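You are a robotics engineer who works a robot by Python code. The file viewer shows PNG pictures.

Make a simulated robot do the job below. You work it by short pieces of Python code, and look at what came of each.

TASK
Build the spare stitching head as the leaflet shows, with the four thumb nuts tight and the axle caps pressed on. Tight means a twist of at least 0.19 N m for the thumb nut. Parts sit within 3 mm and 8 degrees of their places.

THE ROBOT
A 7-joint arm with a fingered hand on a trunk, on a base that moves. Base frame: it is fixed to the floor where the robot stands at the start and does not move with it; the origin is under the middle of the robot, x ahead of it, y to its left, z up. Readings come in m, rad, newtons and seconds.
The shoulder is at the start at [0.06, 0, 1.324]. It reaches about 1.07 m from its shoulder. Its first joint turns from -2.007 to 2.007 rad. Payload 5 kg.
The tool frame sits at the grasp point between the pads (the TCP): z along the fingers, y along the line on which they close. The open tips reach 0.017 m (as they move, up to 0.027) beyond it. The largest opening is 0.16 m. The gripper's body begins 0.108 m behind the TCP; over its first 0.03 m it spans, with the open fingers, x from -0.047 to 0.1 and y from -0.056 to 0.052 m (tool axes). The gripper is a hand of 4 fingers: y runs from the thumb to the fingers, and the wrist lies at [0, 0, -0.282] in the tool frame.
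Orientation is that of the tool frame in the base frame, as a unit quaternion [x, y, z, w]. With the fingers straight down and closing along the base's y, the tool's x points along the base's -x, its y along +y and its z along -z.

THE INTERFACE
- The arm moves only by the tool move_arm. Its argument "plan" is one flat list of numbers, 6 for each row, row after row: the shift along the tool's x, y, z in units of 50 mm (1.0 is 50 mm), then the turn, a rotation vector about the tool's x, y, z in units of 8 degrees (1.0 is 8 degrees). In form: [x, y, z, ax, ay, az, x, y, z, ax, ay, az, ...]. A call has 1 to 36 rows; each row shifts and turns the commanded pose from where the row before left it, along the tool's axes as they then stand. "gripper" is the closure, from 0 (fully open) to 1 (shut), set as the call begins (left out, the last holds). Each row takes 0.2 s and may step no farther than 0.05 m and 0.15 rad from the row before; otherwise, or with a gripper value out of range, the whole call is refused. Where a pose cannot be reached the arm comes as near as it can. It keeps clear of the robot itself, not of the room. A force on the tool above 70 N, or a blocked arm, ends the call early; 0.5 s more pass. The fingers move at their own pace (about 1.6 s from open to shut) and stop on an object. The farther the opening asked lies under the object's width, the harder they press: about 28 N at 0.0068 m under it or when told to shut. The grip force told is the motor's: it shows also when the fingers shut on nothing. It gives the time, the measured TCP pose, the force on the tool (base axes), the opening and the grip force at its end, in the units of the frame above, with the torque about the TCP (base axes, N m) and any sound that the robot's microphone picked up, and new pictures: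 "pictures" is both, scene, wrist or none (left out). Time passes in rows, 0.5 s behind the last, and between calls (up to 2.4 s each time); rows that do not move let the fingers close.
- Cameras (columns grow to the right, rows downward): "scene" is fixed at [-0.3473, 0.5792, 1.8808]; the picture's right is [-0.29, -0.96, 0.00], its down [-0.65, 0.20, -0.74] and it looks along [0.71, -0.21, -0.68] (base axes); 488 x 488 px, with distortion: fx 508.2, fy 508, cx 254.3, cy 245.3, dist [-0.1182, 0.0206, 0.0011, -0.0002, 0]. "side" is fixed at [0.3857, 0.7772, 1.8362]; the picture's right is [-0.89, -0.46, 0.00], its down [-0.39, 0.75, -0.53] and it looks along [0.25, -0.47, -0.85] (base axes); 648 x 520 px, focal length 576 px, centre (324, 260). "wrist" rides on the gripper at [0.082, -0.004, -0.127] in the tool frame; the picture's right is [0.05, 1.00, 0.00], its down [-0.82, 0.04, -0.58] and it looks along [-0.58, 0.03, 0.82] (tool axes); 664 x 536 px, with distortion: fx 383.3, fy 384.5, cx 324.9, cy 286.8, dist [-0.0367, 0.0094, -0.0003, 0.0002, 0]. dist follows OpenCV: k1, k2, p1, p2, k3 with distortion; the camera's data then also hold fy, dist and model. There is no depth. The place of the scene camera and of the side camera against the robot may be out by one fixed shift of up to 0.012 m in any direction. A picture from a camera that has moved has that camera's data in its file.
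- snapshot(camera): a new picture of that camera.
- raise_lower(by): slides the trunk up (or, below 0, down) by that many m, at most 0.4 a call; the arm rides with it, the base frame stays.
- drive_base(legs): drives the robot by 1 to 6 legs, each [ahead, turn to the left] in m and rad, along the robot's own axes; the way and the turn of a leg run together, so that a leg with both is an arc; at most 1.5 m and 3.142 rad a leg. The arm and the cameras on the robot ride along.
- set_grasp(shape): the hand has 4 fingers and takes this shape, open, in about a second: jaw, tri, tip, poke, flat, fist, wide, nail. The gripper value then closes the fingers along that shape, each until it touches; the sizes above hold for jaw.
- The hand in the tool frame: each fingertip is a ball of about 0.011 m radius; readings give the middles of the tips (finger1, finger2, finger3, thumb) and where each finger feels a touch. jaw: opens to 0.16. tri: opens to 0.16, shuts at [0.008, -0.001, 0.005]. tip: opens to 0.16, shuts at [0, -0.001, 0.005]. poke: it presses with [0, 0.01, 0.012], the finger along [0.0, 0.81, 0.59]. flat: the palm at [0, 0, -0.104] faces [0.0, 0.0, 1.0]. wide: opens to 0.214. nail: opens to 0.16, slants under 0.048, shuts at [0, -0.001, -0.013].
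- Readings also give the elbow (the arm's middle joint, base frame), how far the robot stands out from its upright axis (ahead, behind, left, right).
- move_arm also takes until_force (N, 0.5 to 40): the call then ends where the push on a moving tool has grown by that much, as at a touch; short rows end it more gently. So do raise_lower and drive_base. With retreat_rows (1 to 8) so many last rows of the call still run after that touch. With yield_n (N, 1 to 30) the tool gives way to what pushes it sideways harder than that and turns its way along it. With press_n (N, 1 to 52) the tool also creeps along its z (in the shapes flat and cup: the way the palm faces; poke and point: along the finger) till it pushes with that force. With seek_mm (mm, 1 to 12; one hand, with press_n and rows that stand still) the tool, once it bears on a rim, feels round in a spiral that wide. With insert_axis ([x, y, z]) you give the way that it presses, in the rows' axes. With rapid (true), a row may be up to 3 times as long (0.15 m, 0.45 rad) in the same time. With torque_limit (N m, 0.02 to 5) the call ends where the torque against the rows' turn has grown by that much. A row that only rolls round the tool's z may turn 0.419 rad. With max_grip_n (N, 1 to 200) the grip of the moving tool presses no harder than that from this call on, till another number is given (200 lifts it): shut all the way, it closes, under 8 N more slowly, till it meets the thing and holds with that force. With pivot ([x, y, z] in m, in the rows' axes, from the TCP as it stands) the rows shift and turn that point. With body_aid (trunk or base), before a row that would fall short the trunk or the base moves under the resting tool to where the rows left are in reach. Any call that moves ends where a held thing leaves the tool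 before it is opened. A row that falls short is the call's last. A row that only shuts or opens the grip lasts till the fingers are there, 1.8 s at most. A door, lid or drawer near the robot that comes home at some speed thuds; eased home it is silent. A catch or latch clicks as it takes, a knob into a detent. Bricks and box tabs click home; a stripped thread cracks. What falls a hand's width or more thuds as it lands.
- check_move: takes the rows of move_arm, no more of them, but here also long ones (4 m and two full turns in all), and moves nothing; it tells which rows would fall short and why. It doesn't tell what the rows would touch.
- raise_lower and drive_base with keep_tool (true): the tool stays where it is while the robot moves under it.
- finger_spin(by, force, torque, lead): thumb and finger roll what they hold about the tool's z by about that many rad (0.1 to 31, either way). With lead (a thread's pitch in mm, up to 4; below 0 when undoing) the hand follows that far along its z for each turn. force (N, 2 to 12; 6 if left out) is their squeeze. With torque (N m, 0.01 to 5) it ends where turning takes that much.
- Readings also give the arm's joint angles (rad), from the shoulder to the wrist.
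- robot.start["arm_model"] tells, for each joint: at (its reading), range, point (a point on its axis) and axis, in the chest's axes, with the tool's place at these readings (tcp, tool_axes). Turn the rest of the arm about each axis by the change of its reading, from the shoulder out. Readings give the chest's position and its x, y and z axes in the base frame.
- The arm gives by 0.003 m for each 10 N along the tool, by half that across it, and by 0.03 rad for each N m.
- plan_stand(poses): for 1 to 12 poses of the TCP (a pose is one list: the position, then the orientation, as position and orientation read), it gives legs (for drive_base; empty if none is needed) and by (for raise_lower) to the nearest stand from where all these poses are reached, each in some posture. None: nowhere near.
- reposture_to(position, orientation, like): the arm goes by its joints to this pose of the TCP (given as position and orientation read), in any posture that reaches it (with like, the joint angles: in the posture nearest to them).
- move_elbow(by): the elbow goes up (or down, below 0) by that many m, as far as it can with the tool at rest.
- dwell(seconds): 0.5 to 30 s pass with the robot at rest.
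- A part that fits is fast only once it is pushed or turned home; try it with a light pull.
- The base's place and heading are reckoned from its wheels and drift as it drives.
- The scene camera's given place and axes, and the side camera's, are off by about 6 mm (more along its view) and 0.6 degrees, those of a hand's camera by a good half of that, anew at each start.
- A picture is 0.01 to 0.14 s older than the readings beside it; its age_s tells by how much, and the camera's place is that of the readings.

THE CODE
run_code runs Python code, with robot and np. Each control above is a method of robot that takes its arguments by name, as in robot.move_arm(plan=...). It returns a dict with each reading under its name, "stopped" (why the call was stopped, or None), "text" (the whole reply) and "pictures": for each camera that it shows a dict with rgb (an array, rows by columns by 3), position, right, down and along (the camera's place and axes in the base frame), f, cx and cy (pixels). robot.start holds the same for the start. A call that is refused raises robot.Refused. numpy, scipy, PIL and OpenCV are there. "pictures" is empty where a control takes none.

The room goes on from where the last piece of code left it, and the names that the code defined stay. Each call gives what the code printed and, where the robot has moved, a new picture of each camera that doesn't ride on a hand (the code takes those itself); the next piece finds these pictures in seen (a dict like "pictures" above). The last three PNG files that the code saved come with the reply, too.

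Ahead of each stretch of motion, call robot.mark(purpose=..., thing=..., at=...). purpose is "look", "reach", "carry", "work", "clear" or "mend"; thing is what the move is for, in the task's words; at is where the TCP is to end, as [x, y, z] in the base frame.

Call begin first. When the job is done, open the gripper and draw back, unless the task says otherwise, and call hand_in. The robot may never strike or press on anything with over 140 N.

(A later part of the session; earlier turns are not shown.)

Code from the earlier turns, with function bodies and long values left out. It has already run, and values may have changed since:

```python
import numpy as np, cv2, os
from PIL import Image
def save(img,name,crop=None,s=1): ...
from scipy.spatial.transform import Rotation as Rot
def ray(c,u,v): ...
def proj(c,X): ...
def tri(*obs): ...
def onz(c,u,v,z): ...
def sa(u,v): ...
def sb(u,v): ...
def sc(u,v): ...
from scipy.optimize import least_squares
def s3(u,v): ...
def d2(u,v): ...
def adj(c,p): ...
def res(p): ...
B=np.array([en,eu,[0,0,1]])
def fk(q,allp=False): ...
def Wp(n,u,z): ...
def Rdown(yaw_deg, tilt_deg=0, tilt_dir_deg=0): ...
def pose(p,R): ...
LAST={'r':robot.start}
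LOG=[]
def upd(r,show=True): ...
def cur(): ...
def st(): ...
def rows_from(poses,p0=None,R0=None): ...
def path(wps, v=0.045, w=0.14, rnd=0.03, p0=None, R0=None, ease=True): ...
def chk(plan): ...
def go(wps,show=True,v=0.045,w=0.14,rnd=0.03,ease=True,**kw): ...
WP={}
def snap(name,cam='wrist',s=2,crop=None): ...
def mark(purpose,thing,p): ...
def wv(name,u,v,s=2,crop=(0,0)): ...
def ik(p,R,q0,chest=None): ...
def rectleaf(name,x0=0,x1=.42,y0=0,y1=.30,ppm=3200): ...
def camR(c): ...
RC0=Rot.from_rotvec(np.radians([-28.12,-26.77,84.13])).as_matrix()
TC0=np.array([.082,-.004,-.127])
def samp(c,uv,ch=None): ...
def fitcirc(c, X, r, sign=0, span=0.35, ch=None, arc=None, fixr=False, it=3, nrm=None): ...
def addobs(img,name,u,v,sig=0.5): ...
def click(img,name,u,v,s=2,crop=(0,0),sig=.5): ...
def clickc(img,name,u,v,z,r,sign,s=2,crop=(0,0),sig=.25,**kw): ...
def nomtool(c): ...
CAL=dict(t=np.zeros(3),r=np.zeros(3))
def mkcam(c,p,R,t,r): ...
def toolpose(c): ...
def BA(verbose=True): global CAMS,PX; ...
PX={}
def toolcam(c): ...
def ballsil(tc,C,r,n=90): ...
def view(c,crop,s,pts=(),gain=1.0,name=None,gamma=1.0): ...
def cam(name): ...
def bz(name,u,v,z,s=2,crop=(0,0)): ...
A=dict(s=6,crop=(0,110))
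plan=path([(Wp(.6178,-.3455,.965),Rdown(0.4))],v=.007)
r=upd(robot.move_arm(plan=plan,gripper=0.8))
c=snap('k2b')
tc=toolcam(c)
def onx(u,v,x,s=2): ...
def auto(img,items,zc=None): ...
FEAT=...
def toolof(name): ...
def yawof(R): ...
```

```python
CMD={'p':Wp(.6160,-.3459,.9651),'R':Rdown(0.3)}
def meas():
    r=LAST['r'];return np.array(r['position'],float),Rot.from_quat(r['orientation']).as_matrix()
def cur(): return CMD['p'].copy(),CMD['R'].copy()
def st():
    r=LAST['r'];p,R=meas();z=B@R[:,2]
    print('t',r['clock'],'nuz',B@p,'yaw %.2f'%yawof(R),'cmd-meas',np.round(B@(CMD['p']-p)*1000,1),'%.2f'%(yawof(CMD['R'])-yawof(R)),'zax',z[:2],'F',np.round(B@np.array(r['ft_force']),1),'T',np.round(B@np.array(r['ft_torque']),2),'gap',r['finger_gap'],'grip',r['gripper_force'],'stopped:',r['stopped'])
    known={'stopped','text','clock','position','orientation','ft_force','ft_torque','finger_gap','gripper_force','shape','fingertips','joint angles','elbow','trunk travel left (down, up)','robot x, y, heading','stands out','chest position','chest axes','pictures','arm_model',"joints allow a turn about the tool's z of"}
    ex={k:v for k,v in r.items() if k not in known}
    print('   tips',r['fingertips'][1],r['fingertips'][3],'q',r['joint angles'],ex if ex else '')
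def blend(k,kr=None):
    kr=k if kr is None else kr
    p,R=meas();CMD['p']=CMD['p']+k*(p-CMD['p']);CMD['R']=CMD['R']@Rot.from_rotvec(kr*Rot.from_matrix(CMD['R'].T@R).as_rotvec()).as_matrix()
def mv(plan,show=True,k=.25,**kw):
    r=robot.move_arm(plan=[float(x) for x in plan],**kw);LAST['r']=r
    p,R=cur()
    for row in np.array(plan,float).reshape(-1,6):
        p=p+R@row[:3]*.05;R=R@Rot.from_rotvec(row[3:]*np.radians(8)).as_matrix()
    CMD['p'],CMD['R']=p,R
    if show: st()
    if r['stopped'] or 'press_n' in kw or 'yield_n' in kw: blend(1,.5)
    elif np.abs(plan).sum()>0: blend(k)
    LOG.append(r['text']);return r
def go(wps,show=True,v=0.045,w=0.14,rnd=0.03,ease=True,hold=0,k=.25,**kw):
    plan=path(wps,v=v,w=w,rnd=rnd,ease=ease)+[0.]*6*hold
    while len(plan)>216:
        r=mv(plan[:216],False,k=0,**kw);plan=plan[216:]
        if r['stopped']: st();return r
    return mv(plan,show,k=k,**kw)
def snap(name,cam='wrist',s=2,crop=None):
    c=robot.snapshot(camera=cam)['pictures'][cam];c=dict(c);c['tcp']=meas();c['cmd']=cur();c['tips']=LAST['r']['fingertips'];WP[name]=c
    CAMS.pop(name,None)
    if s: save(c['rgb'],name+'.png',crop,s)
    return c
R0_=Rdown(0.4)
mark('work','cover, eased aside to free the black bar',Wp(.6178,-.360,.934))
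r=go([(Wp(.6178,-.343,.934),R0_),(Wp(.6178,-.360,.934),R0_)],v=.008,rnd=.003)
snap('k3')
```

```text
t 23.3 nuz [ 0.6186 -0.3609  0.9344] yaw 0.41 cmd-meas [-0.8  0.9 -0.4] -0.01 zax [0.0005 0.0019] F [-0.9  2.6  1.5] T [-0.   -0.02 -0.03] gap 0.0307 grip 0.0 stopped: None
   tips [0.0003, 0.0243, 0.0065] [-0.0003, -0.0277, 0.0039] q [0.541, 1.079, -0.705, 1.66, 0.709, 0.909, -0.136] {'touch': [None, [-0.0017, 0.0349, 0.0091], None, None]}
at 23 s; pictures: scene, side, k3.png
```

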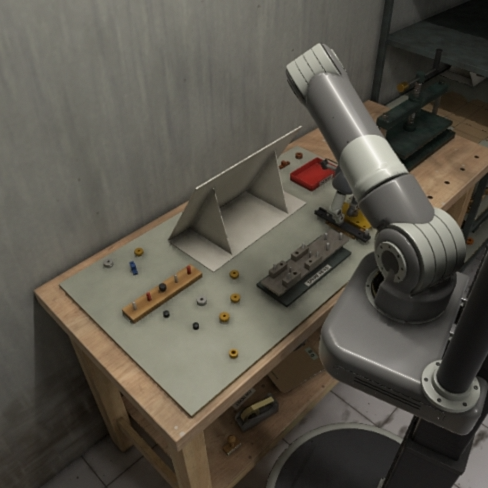

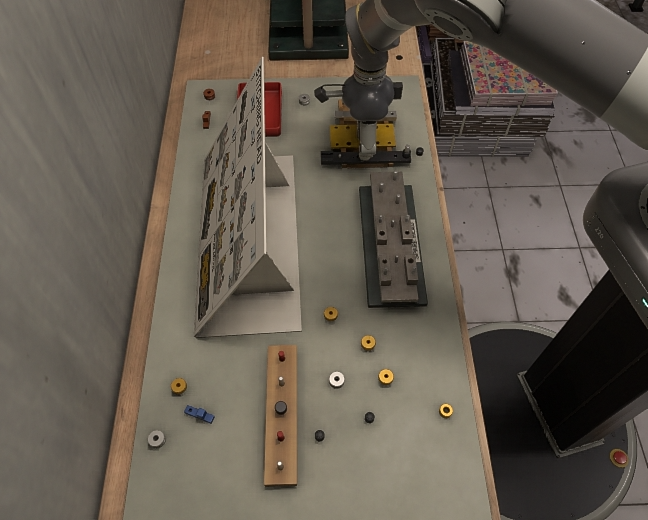

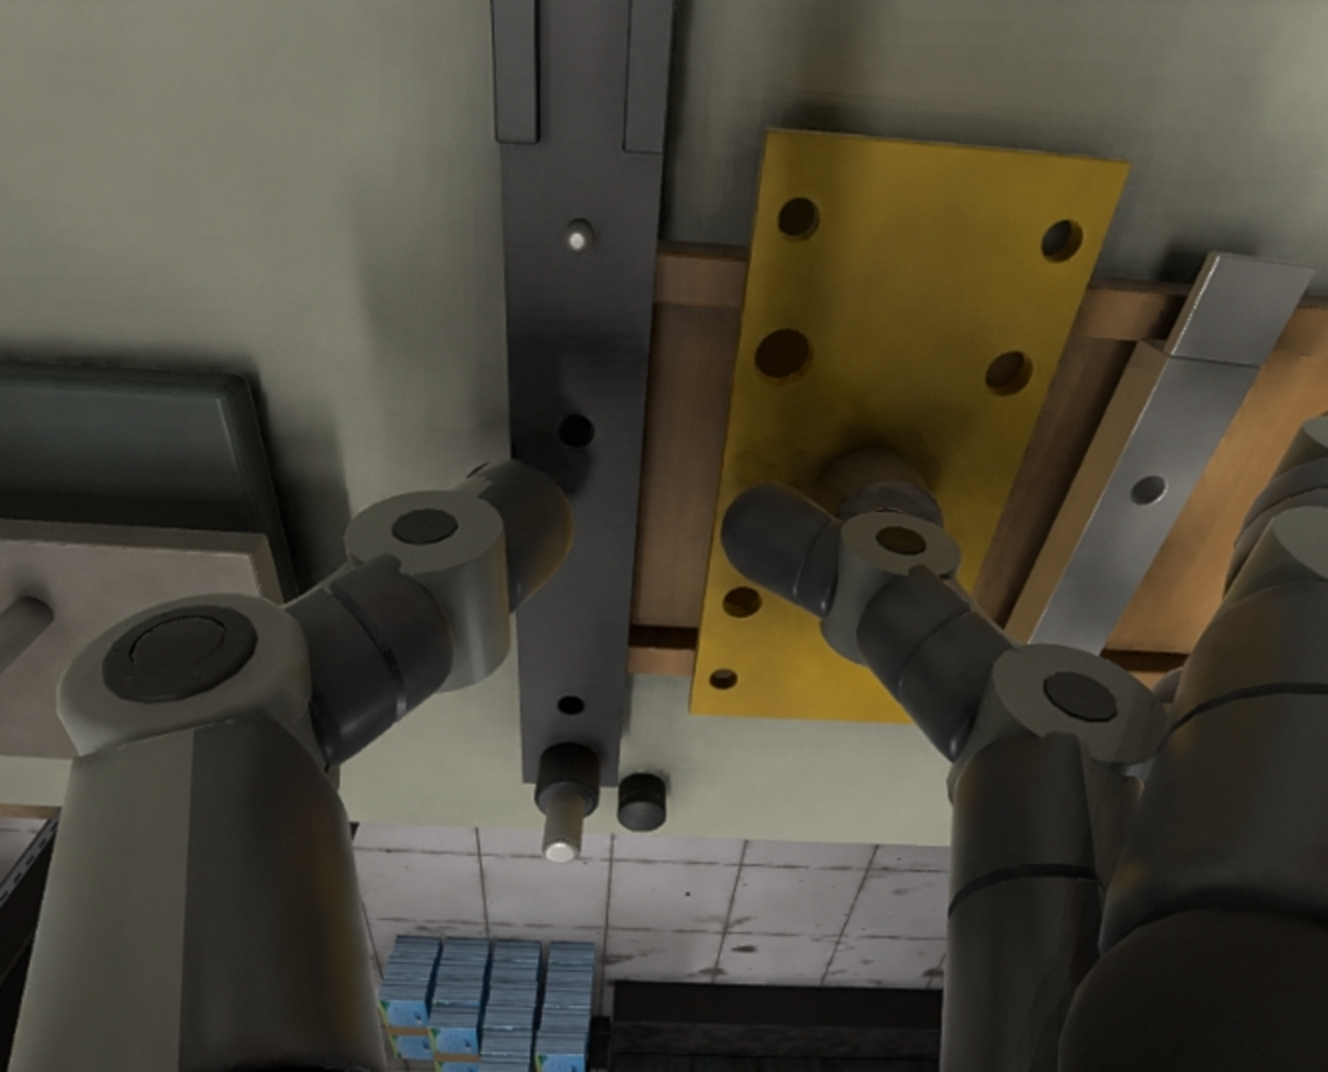

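```python
def pnp(name,items,verbose=True):
    # refine the pose of one wrist picture on known, unmoved features
    global CAMS
    CAMS.pop(name,None);p0,R0=toolpose(WP[name]);c=cam(name)
    for it in range(2):
        uvs=[];Xs=[];sg_=[];used=[]
        for nm in items:
            r,sg=FEAT[nm];X=PX[nm];uv=proj(c,X)
            if not(8<uv[0]<656 and 8<uv[1]<528): continue
            X2,r2,e=fitcirc(c,X,r,sg,span=.45 if it==0 else .3)
            if e<.11 and abs(r2/r-1)<.22: uvs.append(proj(c,X2));Xs.append(X);sg_.append(.25 if sg>0 else .5);used.append(nm)
        if not used: print('pnp: nothing');return c
        uvs=np.array(uvs);Xs=np.array(Xs);sg_=np.array(sg_)[:,None]
        mk=lambda d:mkcam(WP[name],p0+d[:3]/1000,Rot.from_rotvec(d[3:]/1000).as_matrix()@R0,CAL['t'],CAL['r'])
        s=least_squares(lambda d:np.r_[((proj(mk(d),Xs).reshape(-1,2)-uvs)/sg_).ravel(),d[:3]/.5,d[3:]/1.2],np.zeros(6),loss='soft_l1');c=mk(s.x)
    CAMS[name]=c;p,R=toolof(name)
    if verbose: print('pnp',name,{k:round(float(e),1) for k,e in zip(used,np.linalg.norm(proj(c,Xs).reshape(-1,2)-uvs,axis=1))},'d',np.round(s.x,1),'tool',B@p,'yaw %.2f'%yawof(R),'cmd-true',np.round(B@(WP[name]['cmd'][0]-p)*1000,1))
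    return c
pnp('k3',['k1','k2','g1','kpin','kpost'])
print(bz('k3',732,400,.9112),bz('k3',692,712,.9112),bz('k3',768,127,.9112),bz('k3',1131,163,.9112),'bar',bz('k3',647,400,.9142),bz('k3',510,400,.9142))
```

```text
pnp k3 {'k1': 0.3, 'k2': 0.0, 'g1': 0.1, 'kpin': 0.2, 'kpost': 0.6} d [-0.5  0.7  0.1  0.1 -0.3  1.3] tool [ 0.6175 -0.3592  0.9344] yaw 0.58 cmd-true [ 0.5 -1.  -0.3]
[ 0.6384 -0.3741  0.9112] [ 0.5478 -0.3745  0.9112] [ 0.688  -0.3741  0.9112] [ 0.6873 -0.4391  0.9112] bar [ 0.6386 -0.3565  0.9142] [ 0.6369 -0.3288  0.9142]
at 23 s; pictures: none, as the robot has not moved
```

```python
mark('reach','black bar',Wp(.611,-.3405,.9195))
r=go([(Wp(.6178,-.3655,.934),R0_)],v=.004,gripper=.775,hold=1)
r=go([(Wp(.611,-.3405,.935),R0_),(Wp(.611,-.3405,.9195),R0_)],v=.009,rnd=.003)
snap('k4');pnp('k4',['k1','k2','g1','kpin','kpost'])
```

```text
t 24.6 nuz [ 0.6186 -0.3661  0.9343] yaw 0.52 cmd-meas [-0.8  0.6 -0.3] -0.12 zax [ 0.0009 -0.0044] F [-0.3  2.7  3.8] T [-0.11  0.01 -0.01] gap 0.0374 grip 0.0 stopped: None
   tips [-0.0001, 0.0303, 0.0062] [0.0, -0.0311, 0.0043] q [0.55, 1.086, -0.705, 1.644, 0.705, 0.915, -0.136] {'touch': [None, [-0.0019, 0.0414, 0.0097], None, None]}
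t 26.2 nuz [ 0.6116 -0.3408  0.9181] yaw 0.52 cmd-meas [-0.6  0.3  1.4] -0.12 zax [ 0.0019 -0.0005] F [-0.6  0.1  0.5] T [0.04 0.   0.02] gap 0.0355 grip 0.0 stopped: None
   tips [-0.0003, 0.029, 0.0057] [0.0, -0.0311, 0.0043] q [0.527, 1.077, -0.675, 1.716, 0.759, 0.845, -0.147] 
pnp k4 {'k1': 0.0, 'k2': 0.1, 'kpin': 0.1} d [-0.1  0.3  0.1 -0.   0.1 -0.2] tool [ 0.6107 -0.3403  0.9181] yaw 0.61 cmd-true [ 0.5 -0.3  1.1]
at 26 s; pictures: scene, side, k4.png
```

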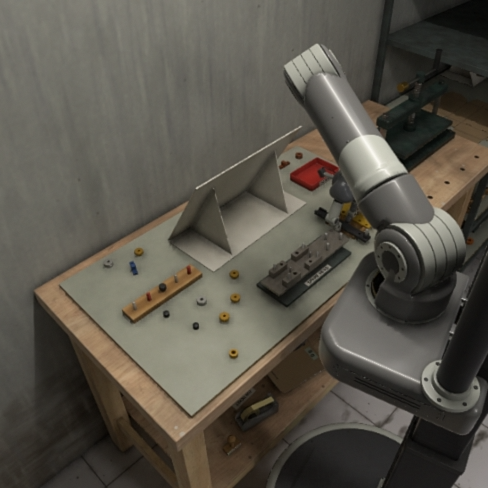

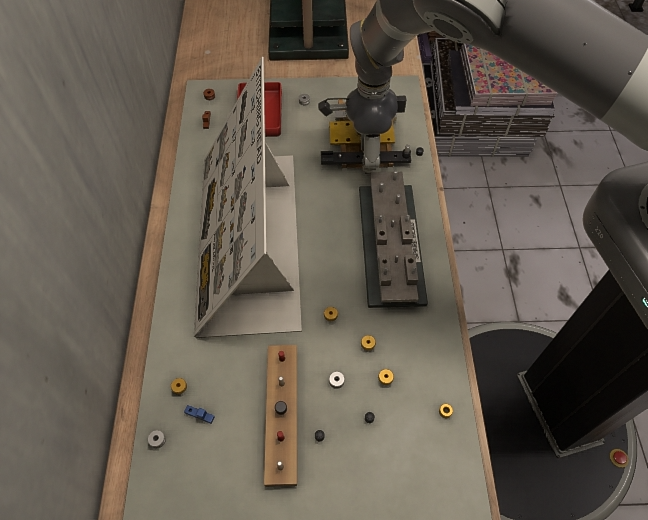

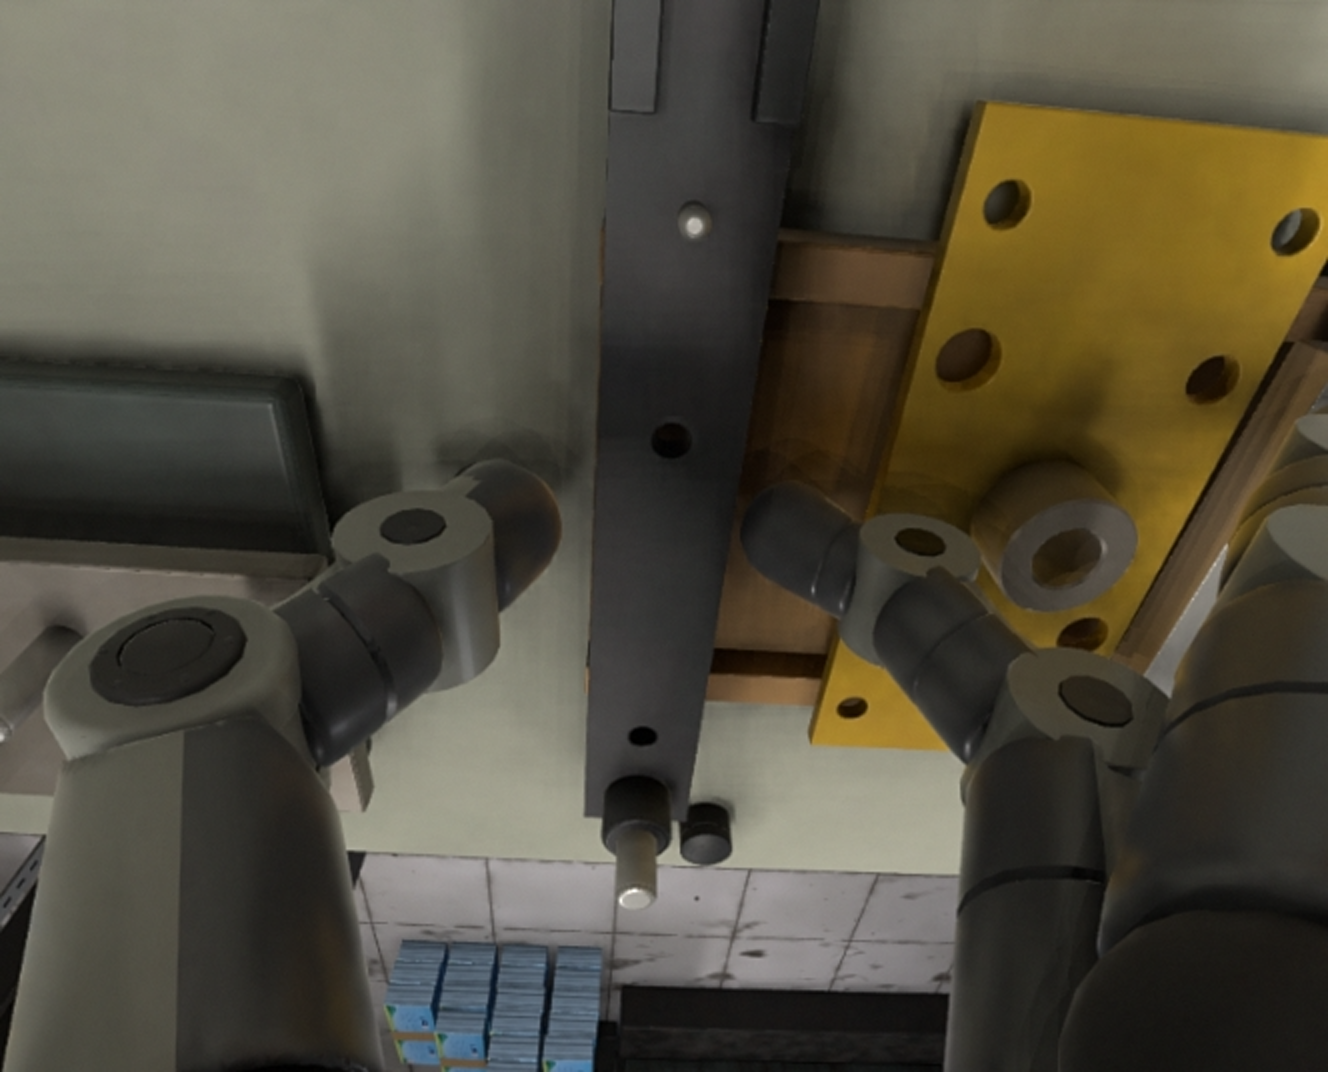

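```python
mark('carry','black bar',Wp(.5795,-.0834,.975))
p,R=cur()
r=go([(p+Wp(0,-.0015,0),R)],gripper=1.0,max_grip_n=25,hold=3)
p,R=cur()
r=go([(p+Wp(0,0,.03),R)],v=.01)
snap('k5')
```

```text
t 28.5 nuz [ 0.6117 -0.3429  0.9191] yaw 0.52 cmd-meas [-0.5  0.8  0. ] -0.09 zax [-0.0016 -0.0141] F [-0.7  1.   6. ] T [-0.42  0.11  0.01] gap 0.0236 grip 25.8 stopped: None
   tips [0.0003, 0.0225, 0.0042] [-0.0003, -0.0223, 0.0027] q [0.52, 1.075, -0.681, 1.721, 0.763, 0.833, -0.14] {'mean force': [-0.39, -0.44, 2.45], 'touch': [None, [-0.0003, 0.0158, 0.0062], [-0.0297, 0.1144, 0.0063], [-0.0001, -0.0128, 0.0078]]}
t 30.0 nuz [ 0.612  -0.3422  0.948 ] yaw 0.52 cmd-meas [-0.7 -0.   1.1] -0.07 zax [0.0024 0.0014] F [ 1.  -0.  -2.7] T [-0.01  0.02  0.  ] gap 0.0161 grip 25.3 stopped: None
   tips [-0.0001, 0.013, 0.0032] [0.0, -0.0166, 0.0026] q [0.506, 1.023, -0.707, 1.735, 0.707, 0.885, -0.133] {'touch': [None, [0.0002, 0.0059, 0.0061], None, [-0.0008, -0.0181, 0.0174]]}
at 30 s; pictures: scene, side, k5.png
```

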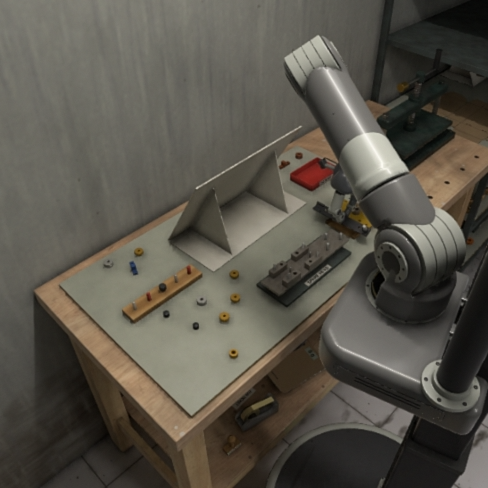

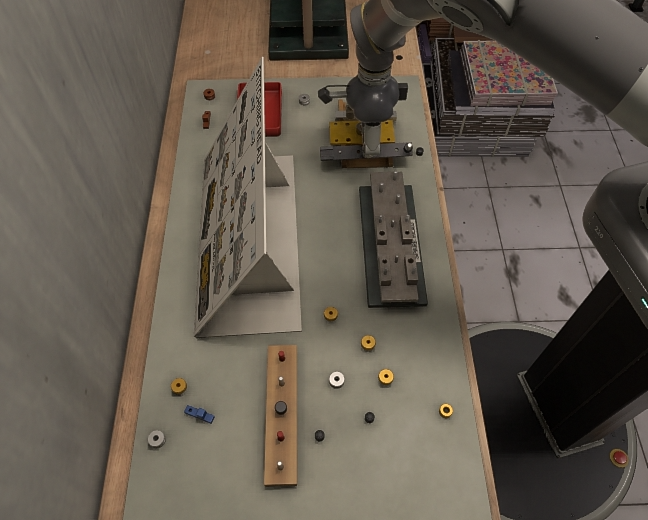

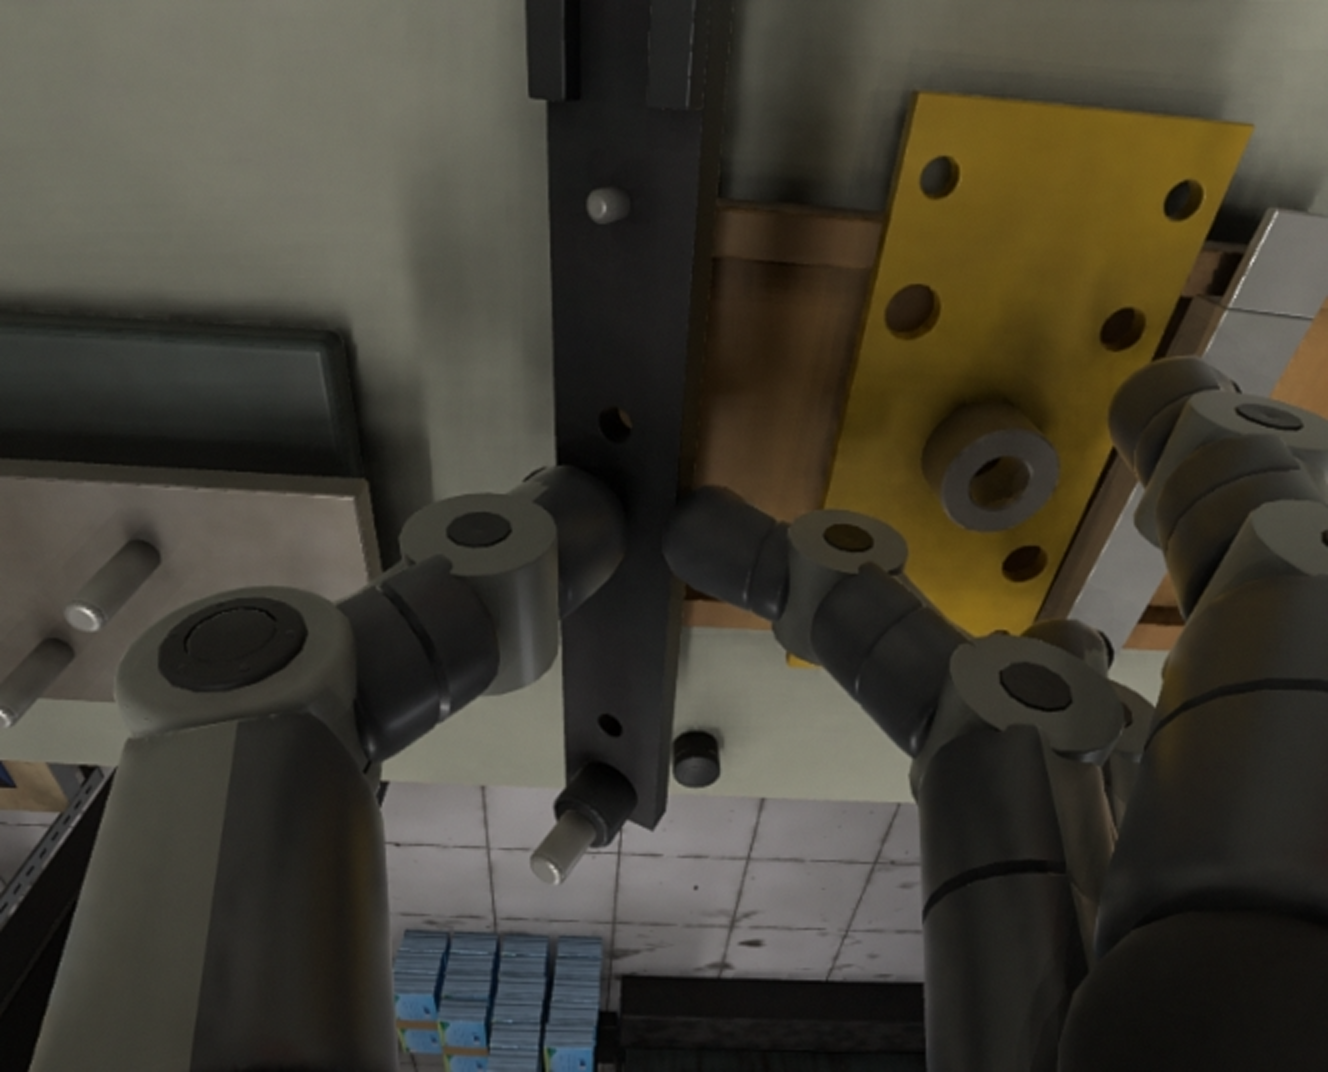

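```python
print(LOG[-2]);print(LOG[-1])
c=snap('k5b');
save(seen['side']['rgb'],'a.png',(300,90,440,200),8)
tc=toolcam(c)
# bar model in its own frame: x along (to fork), y across, z up from top face; origin under k1
BM=dict(k1=(0,0,0),k2=(-.0797,0,0),kpin=(.0388,0,.0067),kpost=(-.1024,0,.0296),cR=(-.112,-.014,0))
ob=dict(k1=(616,424),k2=(610,725),kpin=(602,205),kpost=(547,869))
def fitbody(tc,M,ob,x0,s=2):
    def f(p):
        R=Rot.from_rotvec(p[3:]).as_matrix()@np.diag([1,-1,-1.])
        return np.concatenate([proj(tc,p[:3]+R@np.array(M[k]))-((np.array(ob[k])+.5)/s-.5) for k in ob])
    s_=least_squares(f,x0);return s_.x,s_.fun
x,e=fitbody(tc,BM,ob,[.02,0,.007,0,0,0]);print(x[:3],np.degrees(x[3:]),e)
R=Rot.from_rotvec(x[3:]).as_matrix()@np.diag([1,-1,-1.])
for y,z in[(.014,0),(.014,-.007),(-.014,0),(-.014,-.007)]: print(y,z,x[:3]+R@np.array([-.02,y,z]))
```

```text
clock: 28.5
position: [0.7012, 0.0028, 0.9191]
orientation: [0.966, 0.259, 0.001, 0.007]
ft_force: [-1.1, 0.5, 6.0]
mean force: [-0.39, -0.44, 2.45]
ft_torque: [-0.42, -0.11, 0.01]
finger_gap: 0.0236
gripper_force: 25.8
shape: tip
fingertips: [[0.0306, 0.1012, 0.0023], [0.0003, 0.0225, 0.0042], [-0.0305, 0.1038, -0.0004], [-0.0003, -0.0223, 0.0027]]
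touch: [-, [-0.0003, 0.0158, 0.0062], [-0.0297, 0.1144, 0.0063], [-0.0001, -0.0128, 0.0078]]
joint angles: [0.52, 1.075, -0.681, 1.721, 0.763, 0.833, -0.14]
elbow: [0.5118, 0.2182, 1.4779]
joints allow a turn about the tool's z of: [3.665, -4.189]
trunk travel left (down, up): [-0.933, 0.057]
robot x, y, heading: [0.1211, 0.1146, 0.758]
stands out: [0.451, 0.302, 0.345, 0.602]
chest position: [0.121, 0.1159, 1.3227]
chest axes: [[0.7257, 0.688, 0.0001], [-0.688, 0.7257, -0.0002], [-0.0002, 0.0001, 1.0]]
clock: 30.0
position: [0.7012, 0.0035, 0.948]
orientation: [0.966, 0.259, 0.001, -0.001]
ft_force: [0.9, 0.5, -2.7]
ft_torque: [-0.02, 0.01, 0.0]
finger_gap: 0.0161
gripper_force: 25.3
shape: tip
fingertips: [[0.0295, 0.0933, 0.0046], [-0.0001, 0.013, 0.0032], [-0.0303, 0.0951, 0.0043], [0.0, -0.0166, 0.0026]]
touch: [-, [0.0002, 0.0059, 0.0061], -, [-0.0008, -0.0181, 0.0174]]
joint angles: [0.506, 1.023, -0.707, 1.735, 0.707, 0.885, -0.133]
elbow: [0.5073, 0.2188, 1.4995]
joints allow a turn about the tool's z of: [3.665, -4.189]
trunk travel left (down, up): [-0.933, 0.057]
robot x, y, heading: [0.1211, 0.1146, 0.758]
stands out: [0.451, 0.302, 0.345, 0.594]
chest position: [0.1222, 0.1156, 1.3232]
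chest axes: [[0.7257, 0.688, -0.0002], [-0.688, 0.7257, 0.0004], [0.0005, -0.0002, 1.0]]
[ 0.0211 -0.0082  0.0082] [-27.5527  -0.6358  -0.6107] [ 0.481  -0.1355 -0.0219 -0.6487 -0.2632  0.1843 -0.1806  0.5157]
0.014 0 [ 0.0009 -0.0205  0.0144]
0.014 -0.007 [ 0.0009 -0.0173  0.0206]
-0.014 0 [0.0013 0.0043 0.0015]
-0.014 -0.007 [0.0012 0.0076 0.0077]
at 30 s; pictures: k5b.png, a.png
```

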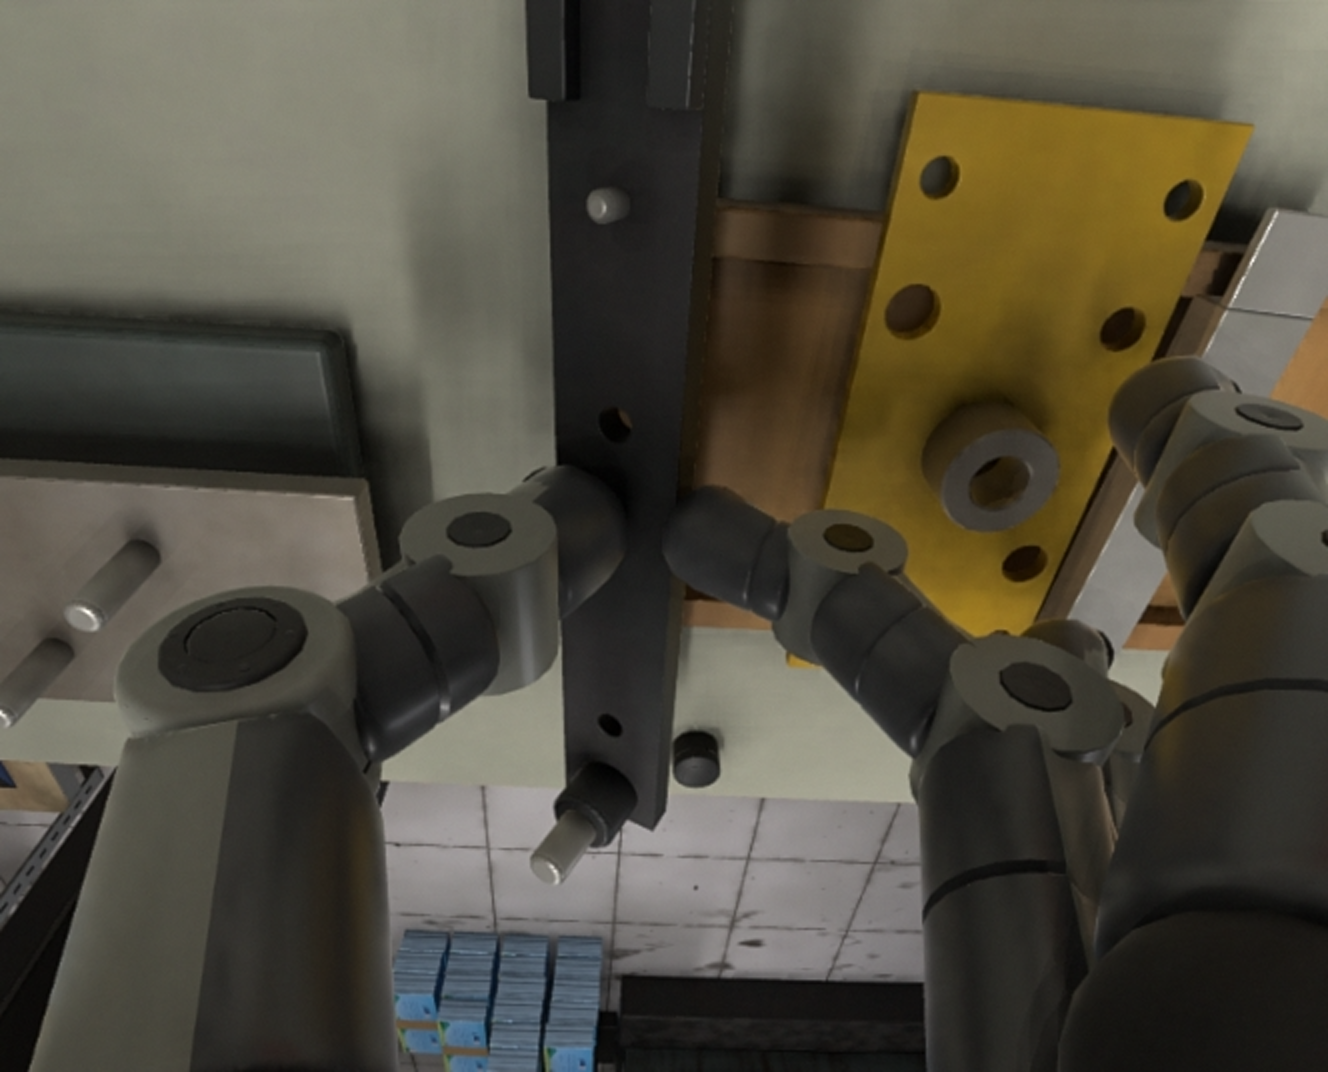

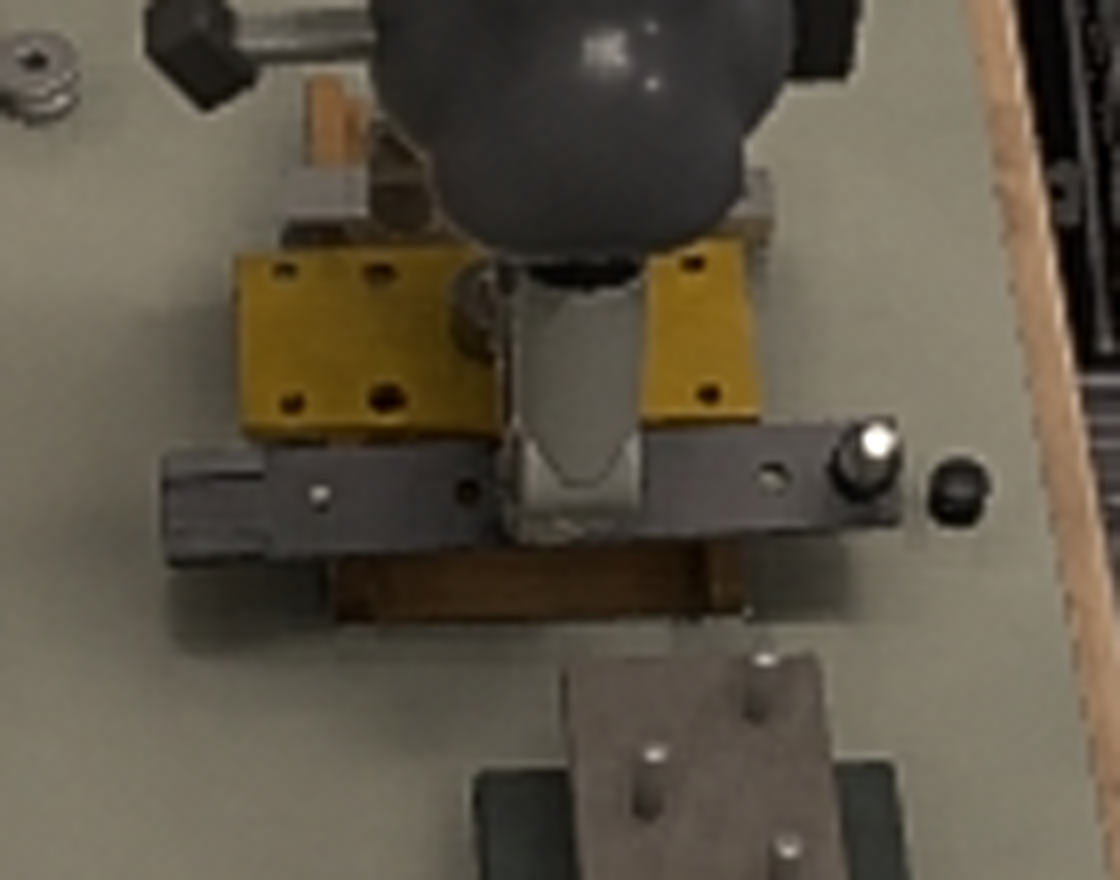

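```python
for t in LOG:
    print([l for l in t.split('\n') if l.startswith(('fingertips','finger_gap'))])
def tr(*a):
    X,e=tri(*[(cam(n),(u+.5)/2-.5,(v+.5)/2-.5) for n,u,v in a]);return B@X,e
pnp('k5',['g1','aB','aL'])
view(WP['k4'],(340,90,480,380),4,gain=2.2,name='a.png');view(WP['k1'],(480,80,664,300),5,gain=1.5,name='b.png');view(WP['h1n'],(415,40,500,230),7,gain=2,name='c.png')
```

```text
['finger_gap: 0.0307', 'fingertips: [[0.03, 0.12, -0.0113], [0.0003, 0.0243, 0.0065], [-0.0296, 0.12, -0.0108], [-0.0003, -0.0277, 0.0039]]']
['finger_gap: 0.0374', 'fingertips: [[0.0295, 0.1184, -0.009], [-0.0001, 0.0303, 0.0062], [-0.0304, 0.1169, -0.0077], [0.0, -0.0311, 0.0043]]']
['finger_gap: 0.0355', 'fingertips: [[0.0298, 0.1187, -0.0097], [-0.0003, 0.029, 0.0057], [-0.0301, 0.1247, -0.0148], [0.0, -0.0311, 0.0043]]']
['finger_gap: 0.0236', 'fingertips: [[0.0306, 0.1012, 0.0023], [0.0003, 0.0225, 0.0042], [-0.0305, 0.1038, -0.0004], [-0.0003, -0.0223, 0.0027]]']
['finger_gap: 0.0161', 'fingertips: [[0.0295, 0.0933, 0.0046], [-0.0001, 0.013, 0.0032], [-0.0303, 0.0951, 0.0043], [0.0, -0.0166, 0.0026]]']
pnp: nothing
at 30 s; pictures: a.png, b.png, c.png
```

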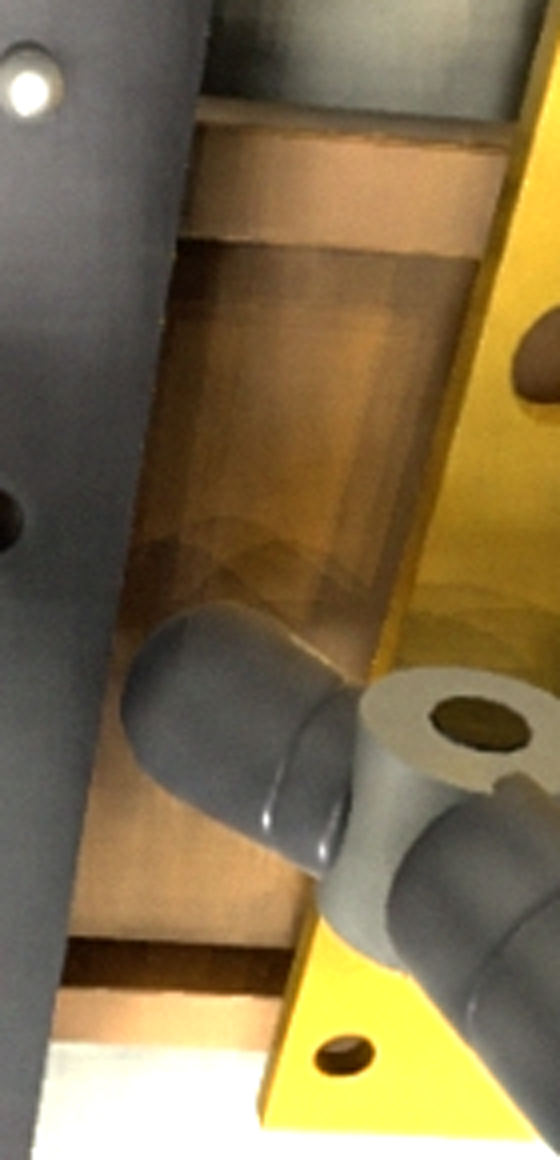

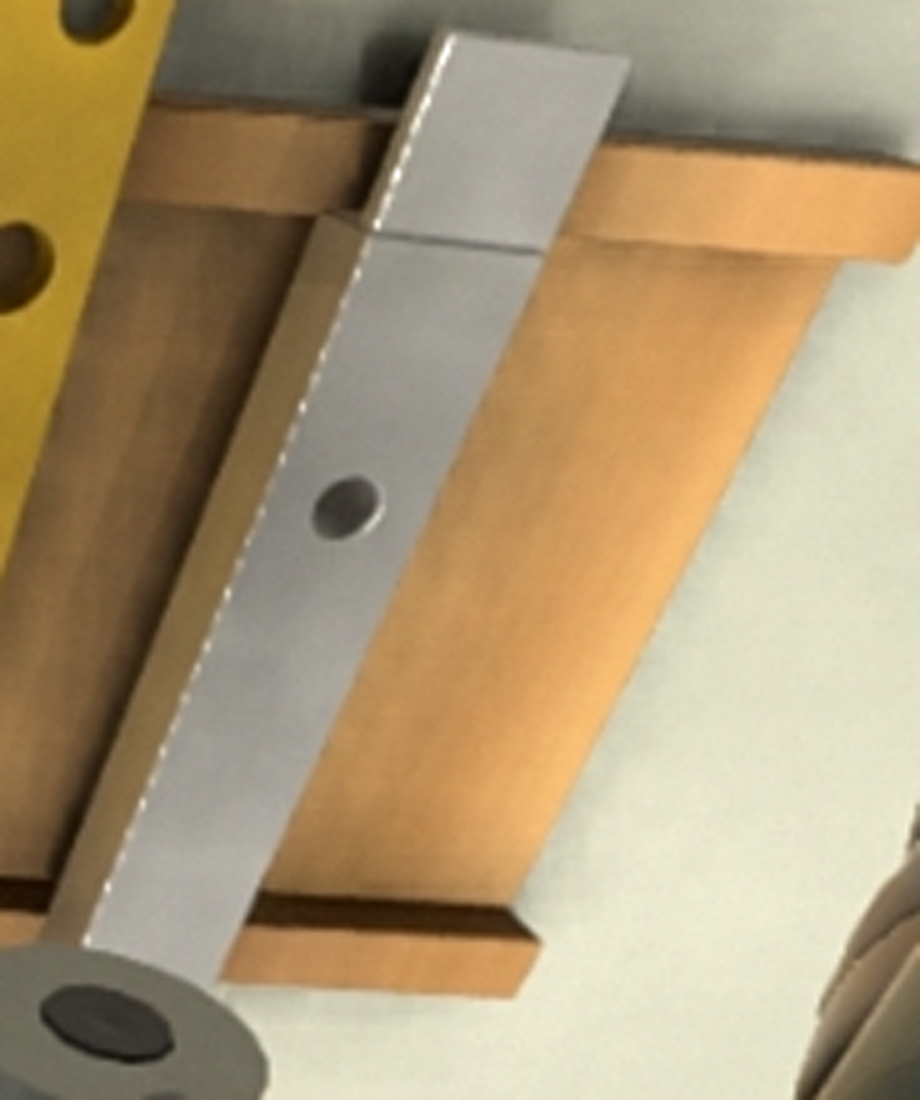

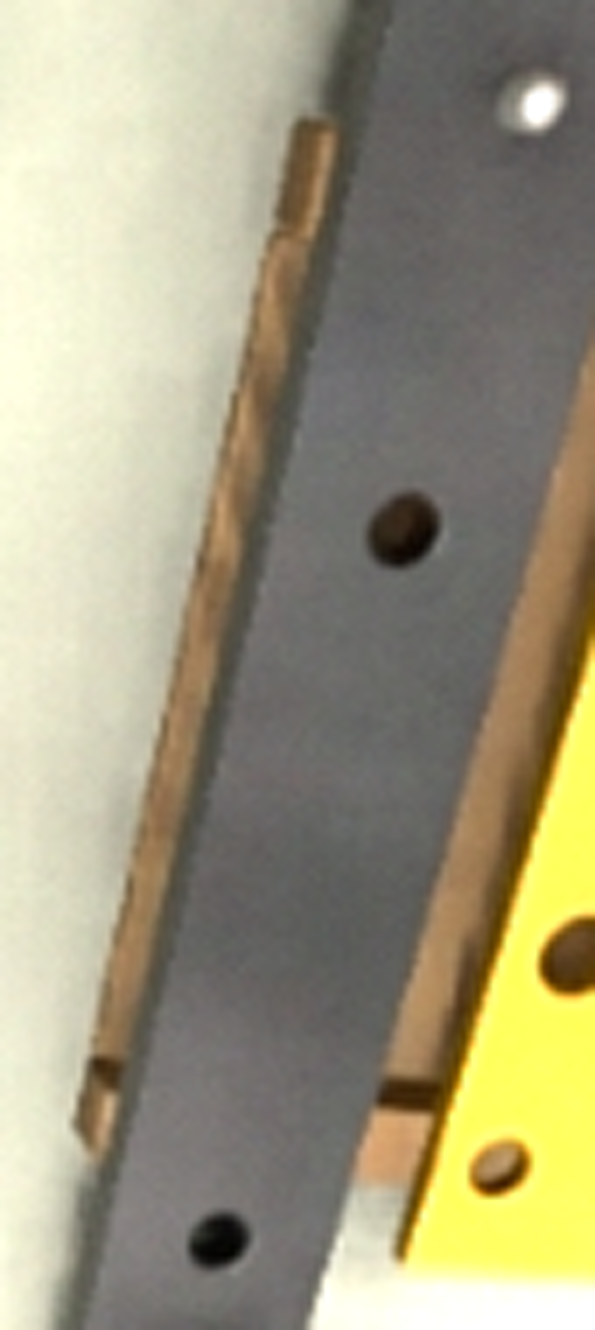

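```python
def vert(name,top,bot,z,s=2,crop=(0,0)):
    c=cam(name);f=lambda q:(crop[0]+(q[0]+.5)/s-.5,crop[1]+(q[1]+.5)/s-.5)
    X=onz(c,*f(top),z);o,d=ray(c,*f(bot));t=((X-o)[:2]@d[:2])/(d[:2]@d[:2]);return B@X,(o+t*d)[2]-z
print('rail over floor',vert('k1',(540,940),(512,907),.9072,5,(480,80)))
print('grey thickness',vert('k1',(370,233),(318,215),.9175,5,(480,80)))
print('rail corners',bz('k1',515,997,.9072,5,(480,80)),bz('k1',900,262,.9072,5,(480,80)),bz('k1',614,172,.9072))
print(tr(('k1',1166,558),('k2',1203,627)),tr(('k1',1176,536),('k2',1216,603)),tr(('k1',1164,523),('k2',1199,586)))
print('rail end',bz('k5',1,1,.9),B@onz(cam('h1n'),415+335/7,40+120/7,.9072),B@onz(cam('h1n'),415+297/7,40+118/7,.8955))
sd=adj(seen['side'],np.zeros(6));cD=CAMS['D0']
print([B@onz(cD,300+(u+.5)/8-.5,90+(v+.5)/8-.5,z) for u,v,z in[(337,622,.8955),(745,612,.8955),(350,597,.9072)]])
print('mat',[B@tri((cam('w1'),*wv('w1',576,357)[1:]),(CAMS['D0'],*sa(486,1164)[1:]),(CAMS['S0'],*sb(535,605)[1:]))[0],B@tri((CAMS['w0'],*sc(295,543)[1:]),(CAMS['D0'],*sa(953,143)[1:]),(CAMS['S0'],*s3(1285,632)[1:]))[0]])
```

```text
rail over floor (array([ 0.5656, -0.5234,  0.9072]), np.float64(-0.007936615021127302))
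grey thickness (array([ 0.6557, -0.4571,  0.9175]), np.float64(-0.010737251973008233))
rail corners [ 0.5562 -0.5242  0.9072] [ 0.6549 -0.5241  0.9072] [ 0.6652 -0.3279  0.9072]
(array([ 0.5555, -0.5254,  0.9058]), [0.1, 0.1]) (array([ 0.5638, -0.5263,  0.9042]), [0.1, 0.1]) (array([ 0.5608, -0.5308,  0.8906]), [0.1, 0.1])
rail end [ 0.6929 -0.2157  0.9   ] [ 0.6659 -0.3282  0.9072] [ 0.6652 -0.328   0.8955]
[array([ 0.6651, -0.3282,  0.8955]), array([ 0.5555, -0.3279,  0.8955]), array([ 0.662 , -0.3267,  0.9072])]
mat [array([0.7562, 0.0522, 0.8984]), array([ 0.4663, -0.6121,  0.8929])]
at 30 s; pictures: none, as the robot has not moved
```

```python
print('cover edge',bz('k5',915,92,.9112),bz('k5',788,664,.9112),bz('k5',1254,125,.9112),'grey',bz('k5',1270,208,.9175),bz('k5',1225,309,.9175))
Rr=Rdown(0.4,3,90)   # fingers lean to +u: finger side rises
print(B@Rr[:,1])
mark('mend','black bar',Wp(.611,-.3475,.925))
r=go([(Wp(.611,-.3475,.934),Rr)],v=.008)
r=go([(Wp(.611,-.3475,.921),Rr)],v=.003,ease=False,until_force=3)
snap('k6')
```

```text
cover edge [ 0.6889 -0.3848  0.9112] [ 0.5499 -0.3847  0.9112] [ 0.6887 -0.4502  0.9112] grey [ 0.6758 -0.4559  0.9175] [ 0.6567 -0.4565  0.9175]
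[ 0.007  -0.9986 -0.0523]
t 31.3 nuz [ 0.611  -0.3485  0.9331] yaw -0.07 cmd-meas [-0.   1.   0.9] 0.47 zax [0.0036 0.0528] F [ 0.6 -0.2 -4.1] T [-0.03 -0.01 -0.01] gap 0.0157 grip 24.9 stopped: None
   tips [-0.0001, 0.013, 0.0032] [0.0, -0.0166, 0.0026] q [0.565, 1.065, -0.679, 1.67, 0.684, 0.949, -0.152] {'touch': [None, [-0.0006, 0.006, 0.0068], None, [-0.0015, -0.0181, 0.017]]}
t 32.7 nuz [ 0.6111 -0.3485  0.9293] yaw 0.04 cmd-meas [-0.1  1.  -8.3] 0.36 zax [0.0011 0.0514] F [ 0.3 -0.3 -3.6] T [-0.1   0.03 -0.02] gap 0.0151 grip 25.1 stopped: stopped in row 4: the force on the tool changed by as much as was asked; the commanded pose now lies on the row's line, as far along as the tool got
   tips [0.0, 0.0139, 0.004] [0.0, -0.0166, 0.0026] q [0.571, 1.075, -0.674, 1.667, 0.695, 0.937, -0.152] {'touch': [[0.0307, 0.0948, 0.0146], [-0.0002, 0.0063, 0.0074], [-0.031, 0.0951, 0.0147], [-0.0015, -0.0179, 0.0171]], 'stopped in row 4': "the force on the tool changed by as much as was asked; the commanded pose now lies on the row's line, as far along as the tool got"}
at 33 s; pictures: scene, side, k6.png
```

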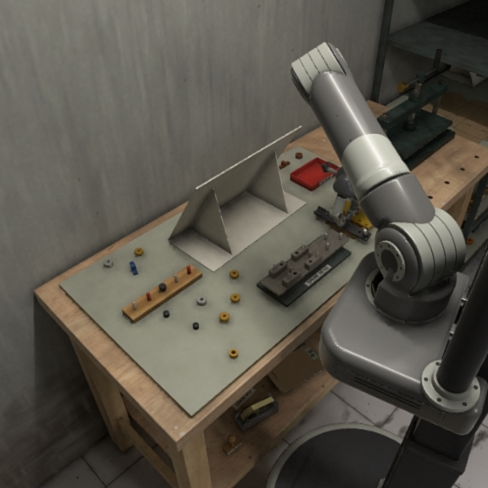

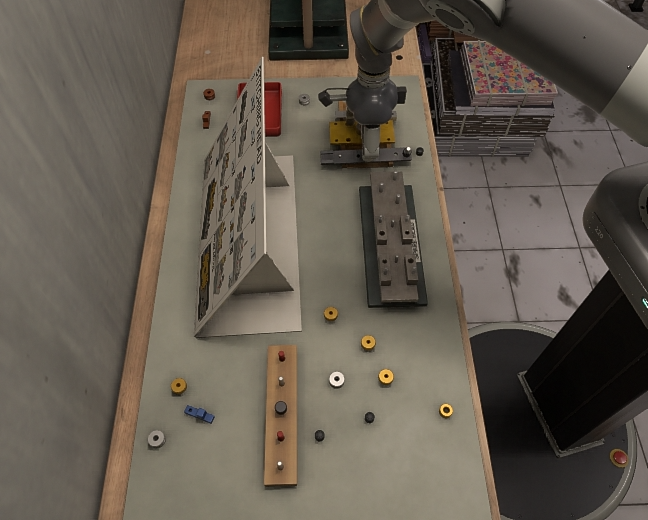

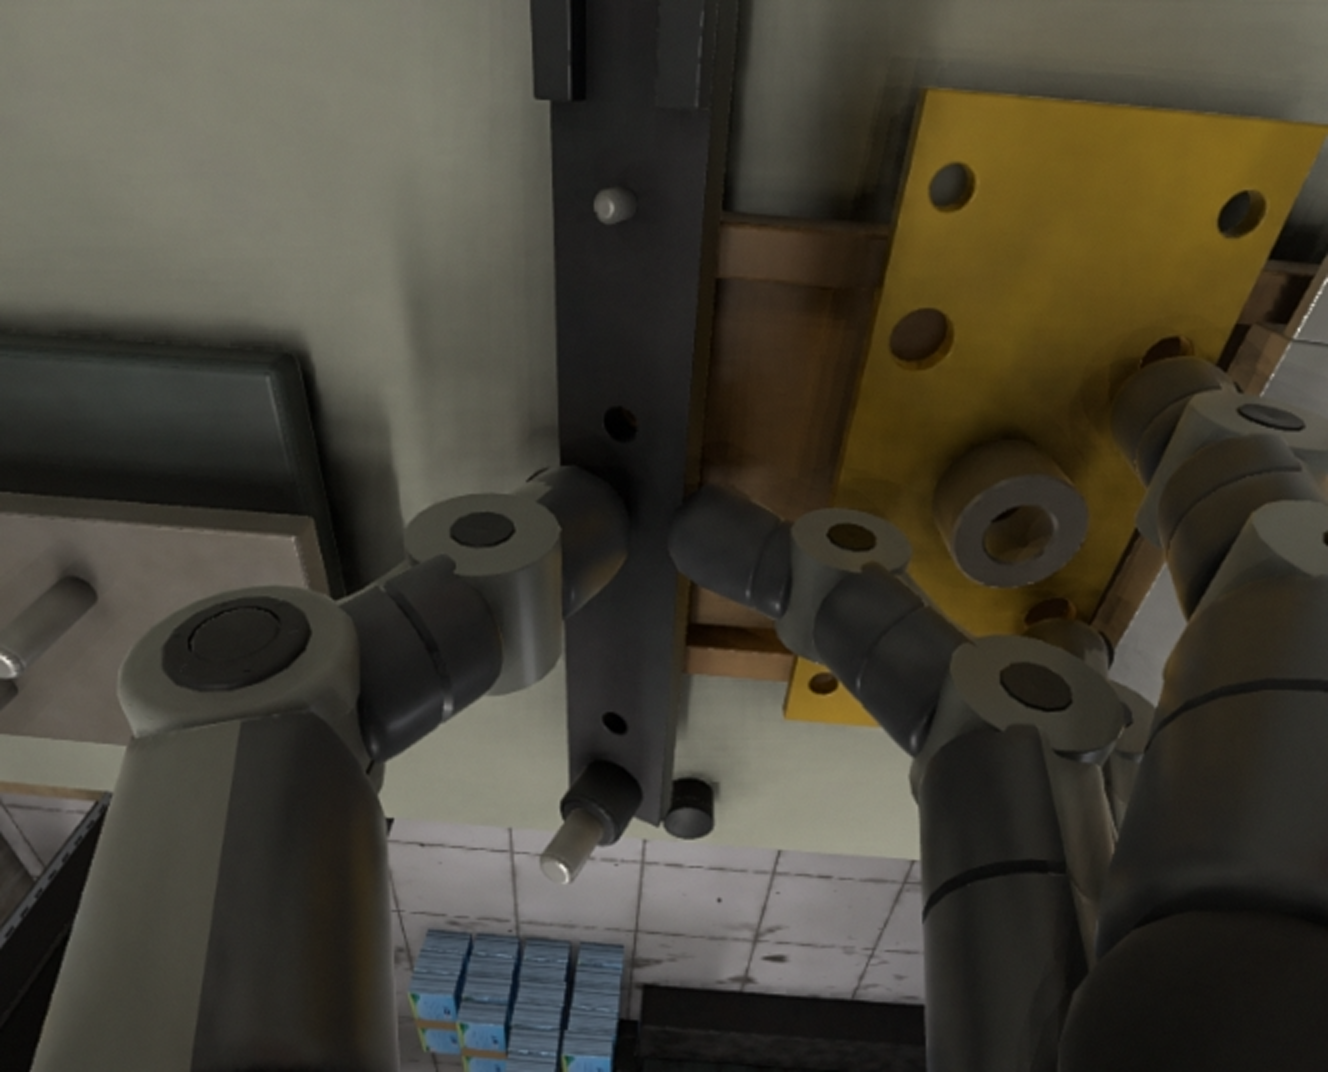

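```python
Rr=Rdown(0.4,4,-90)
r=go([(Wp(.611,-.3465,.9265),Rr)],v=.002,w=.03,ease=False,until_force=3)
r=mv([0]*6*3,gripper=.775)
snap('k7')
```

```text
t 33.8 nuz [ 0.6118 -0.3465  0.9279] yaw 0.51 cmd-meas [-0.8 -0.  -1.4] -0.12 zax [0.005  0.0194] F [-0.6  0.1 -0.8] T [0. 0. 0.] gap 0.015 grip 25.3 stopped: stopped in row 3: the force on the tool changed by as much as was asked; the commanded pose now lies on the row's line, as far along as the tool got
   tips [0.0, 0.0139, 0.004] [0.0, -0.0166, 0.0026] q [0.548, 1.065, -0.677, 1.696, 0.721, 0.887, -0.147] {'touch': [None, [0.0, 0.0073, 0.0065], None, [-0.0018, -0.0181, 0.0173]], 'stopped in row 3': "the force on the tool changed by as much as was asked; the commanded pose now lies on the row's line, as far along as the tool got"}
t 35.4 nuz [ 0.6103 -0.3475  0.9276] yaw 0.41 cmd-meas [1.5 1.  0.3] 0.05 zax [-0.0004  0.0063] F [-0.9  0.   0.7] T [-0.02 -0.01  0.01] gap 0.0347 grip 0.1 stopped: None
   tips [0.0003, 0.0278, 0.0064] [0.0001, -0.0298, 0.004] q [0.541, 1.063, -0.679, 1.705, 0.73, 0.869, -0.145] {'mean force': [0.0, -0.13, -0.23]}
at 35 s; pictures: scene, side, k7.png
```

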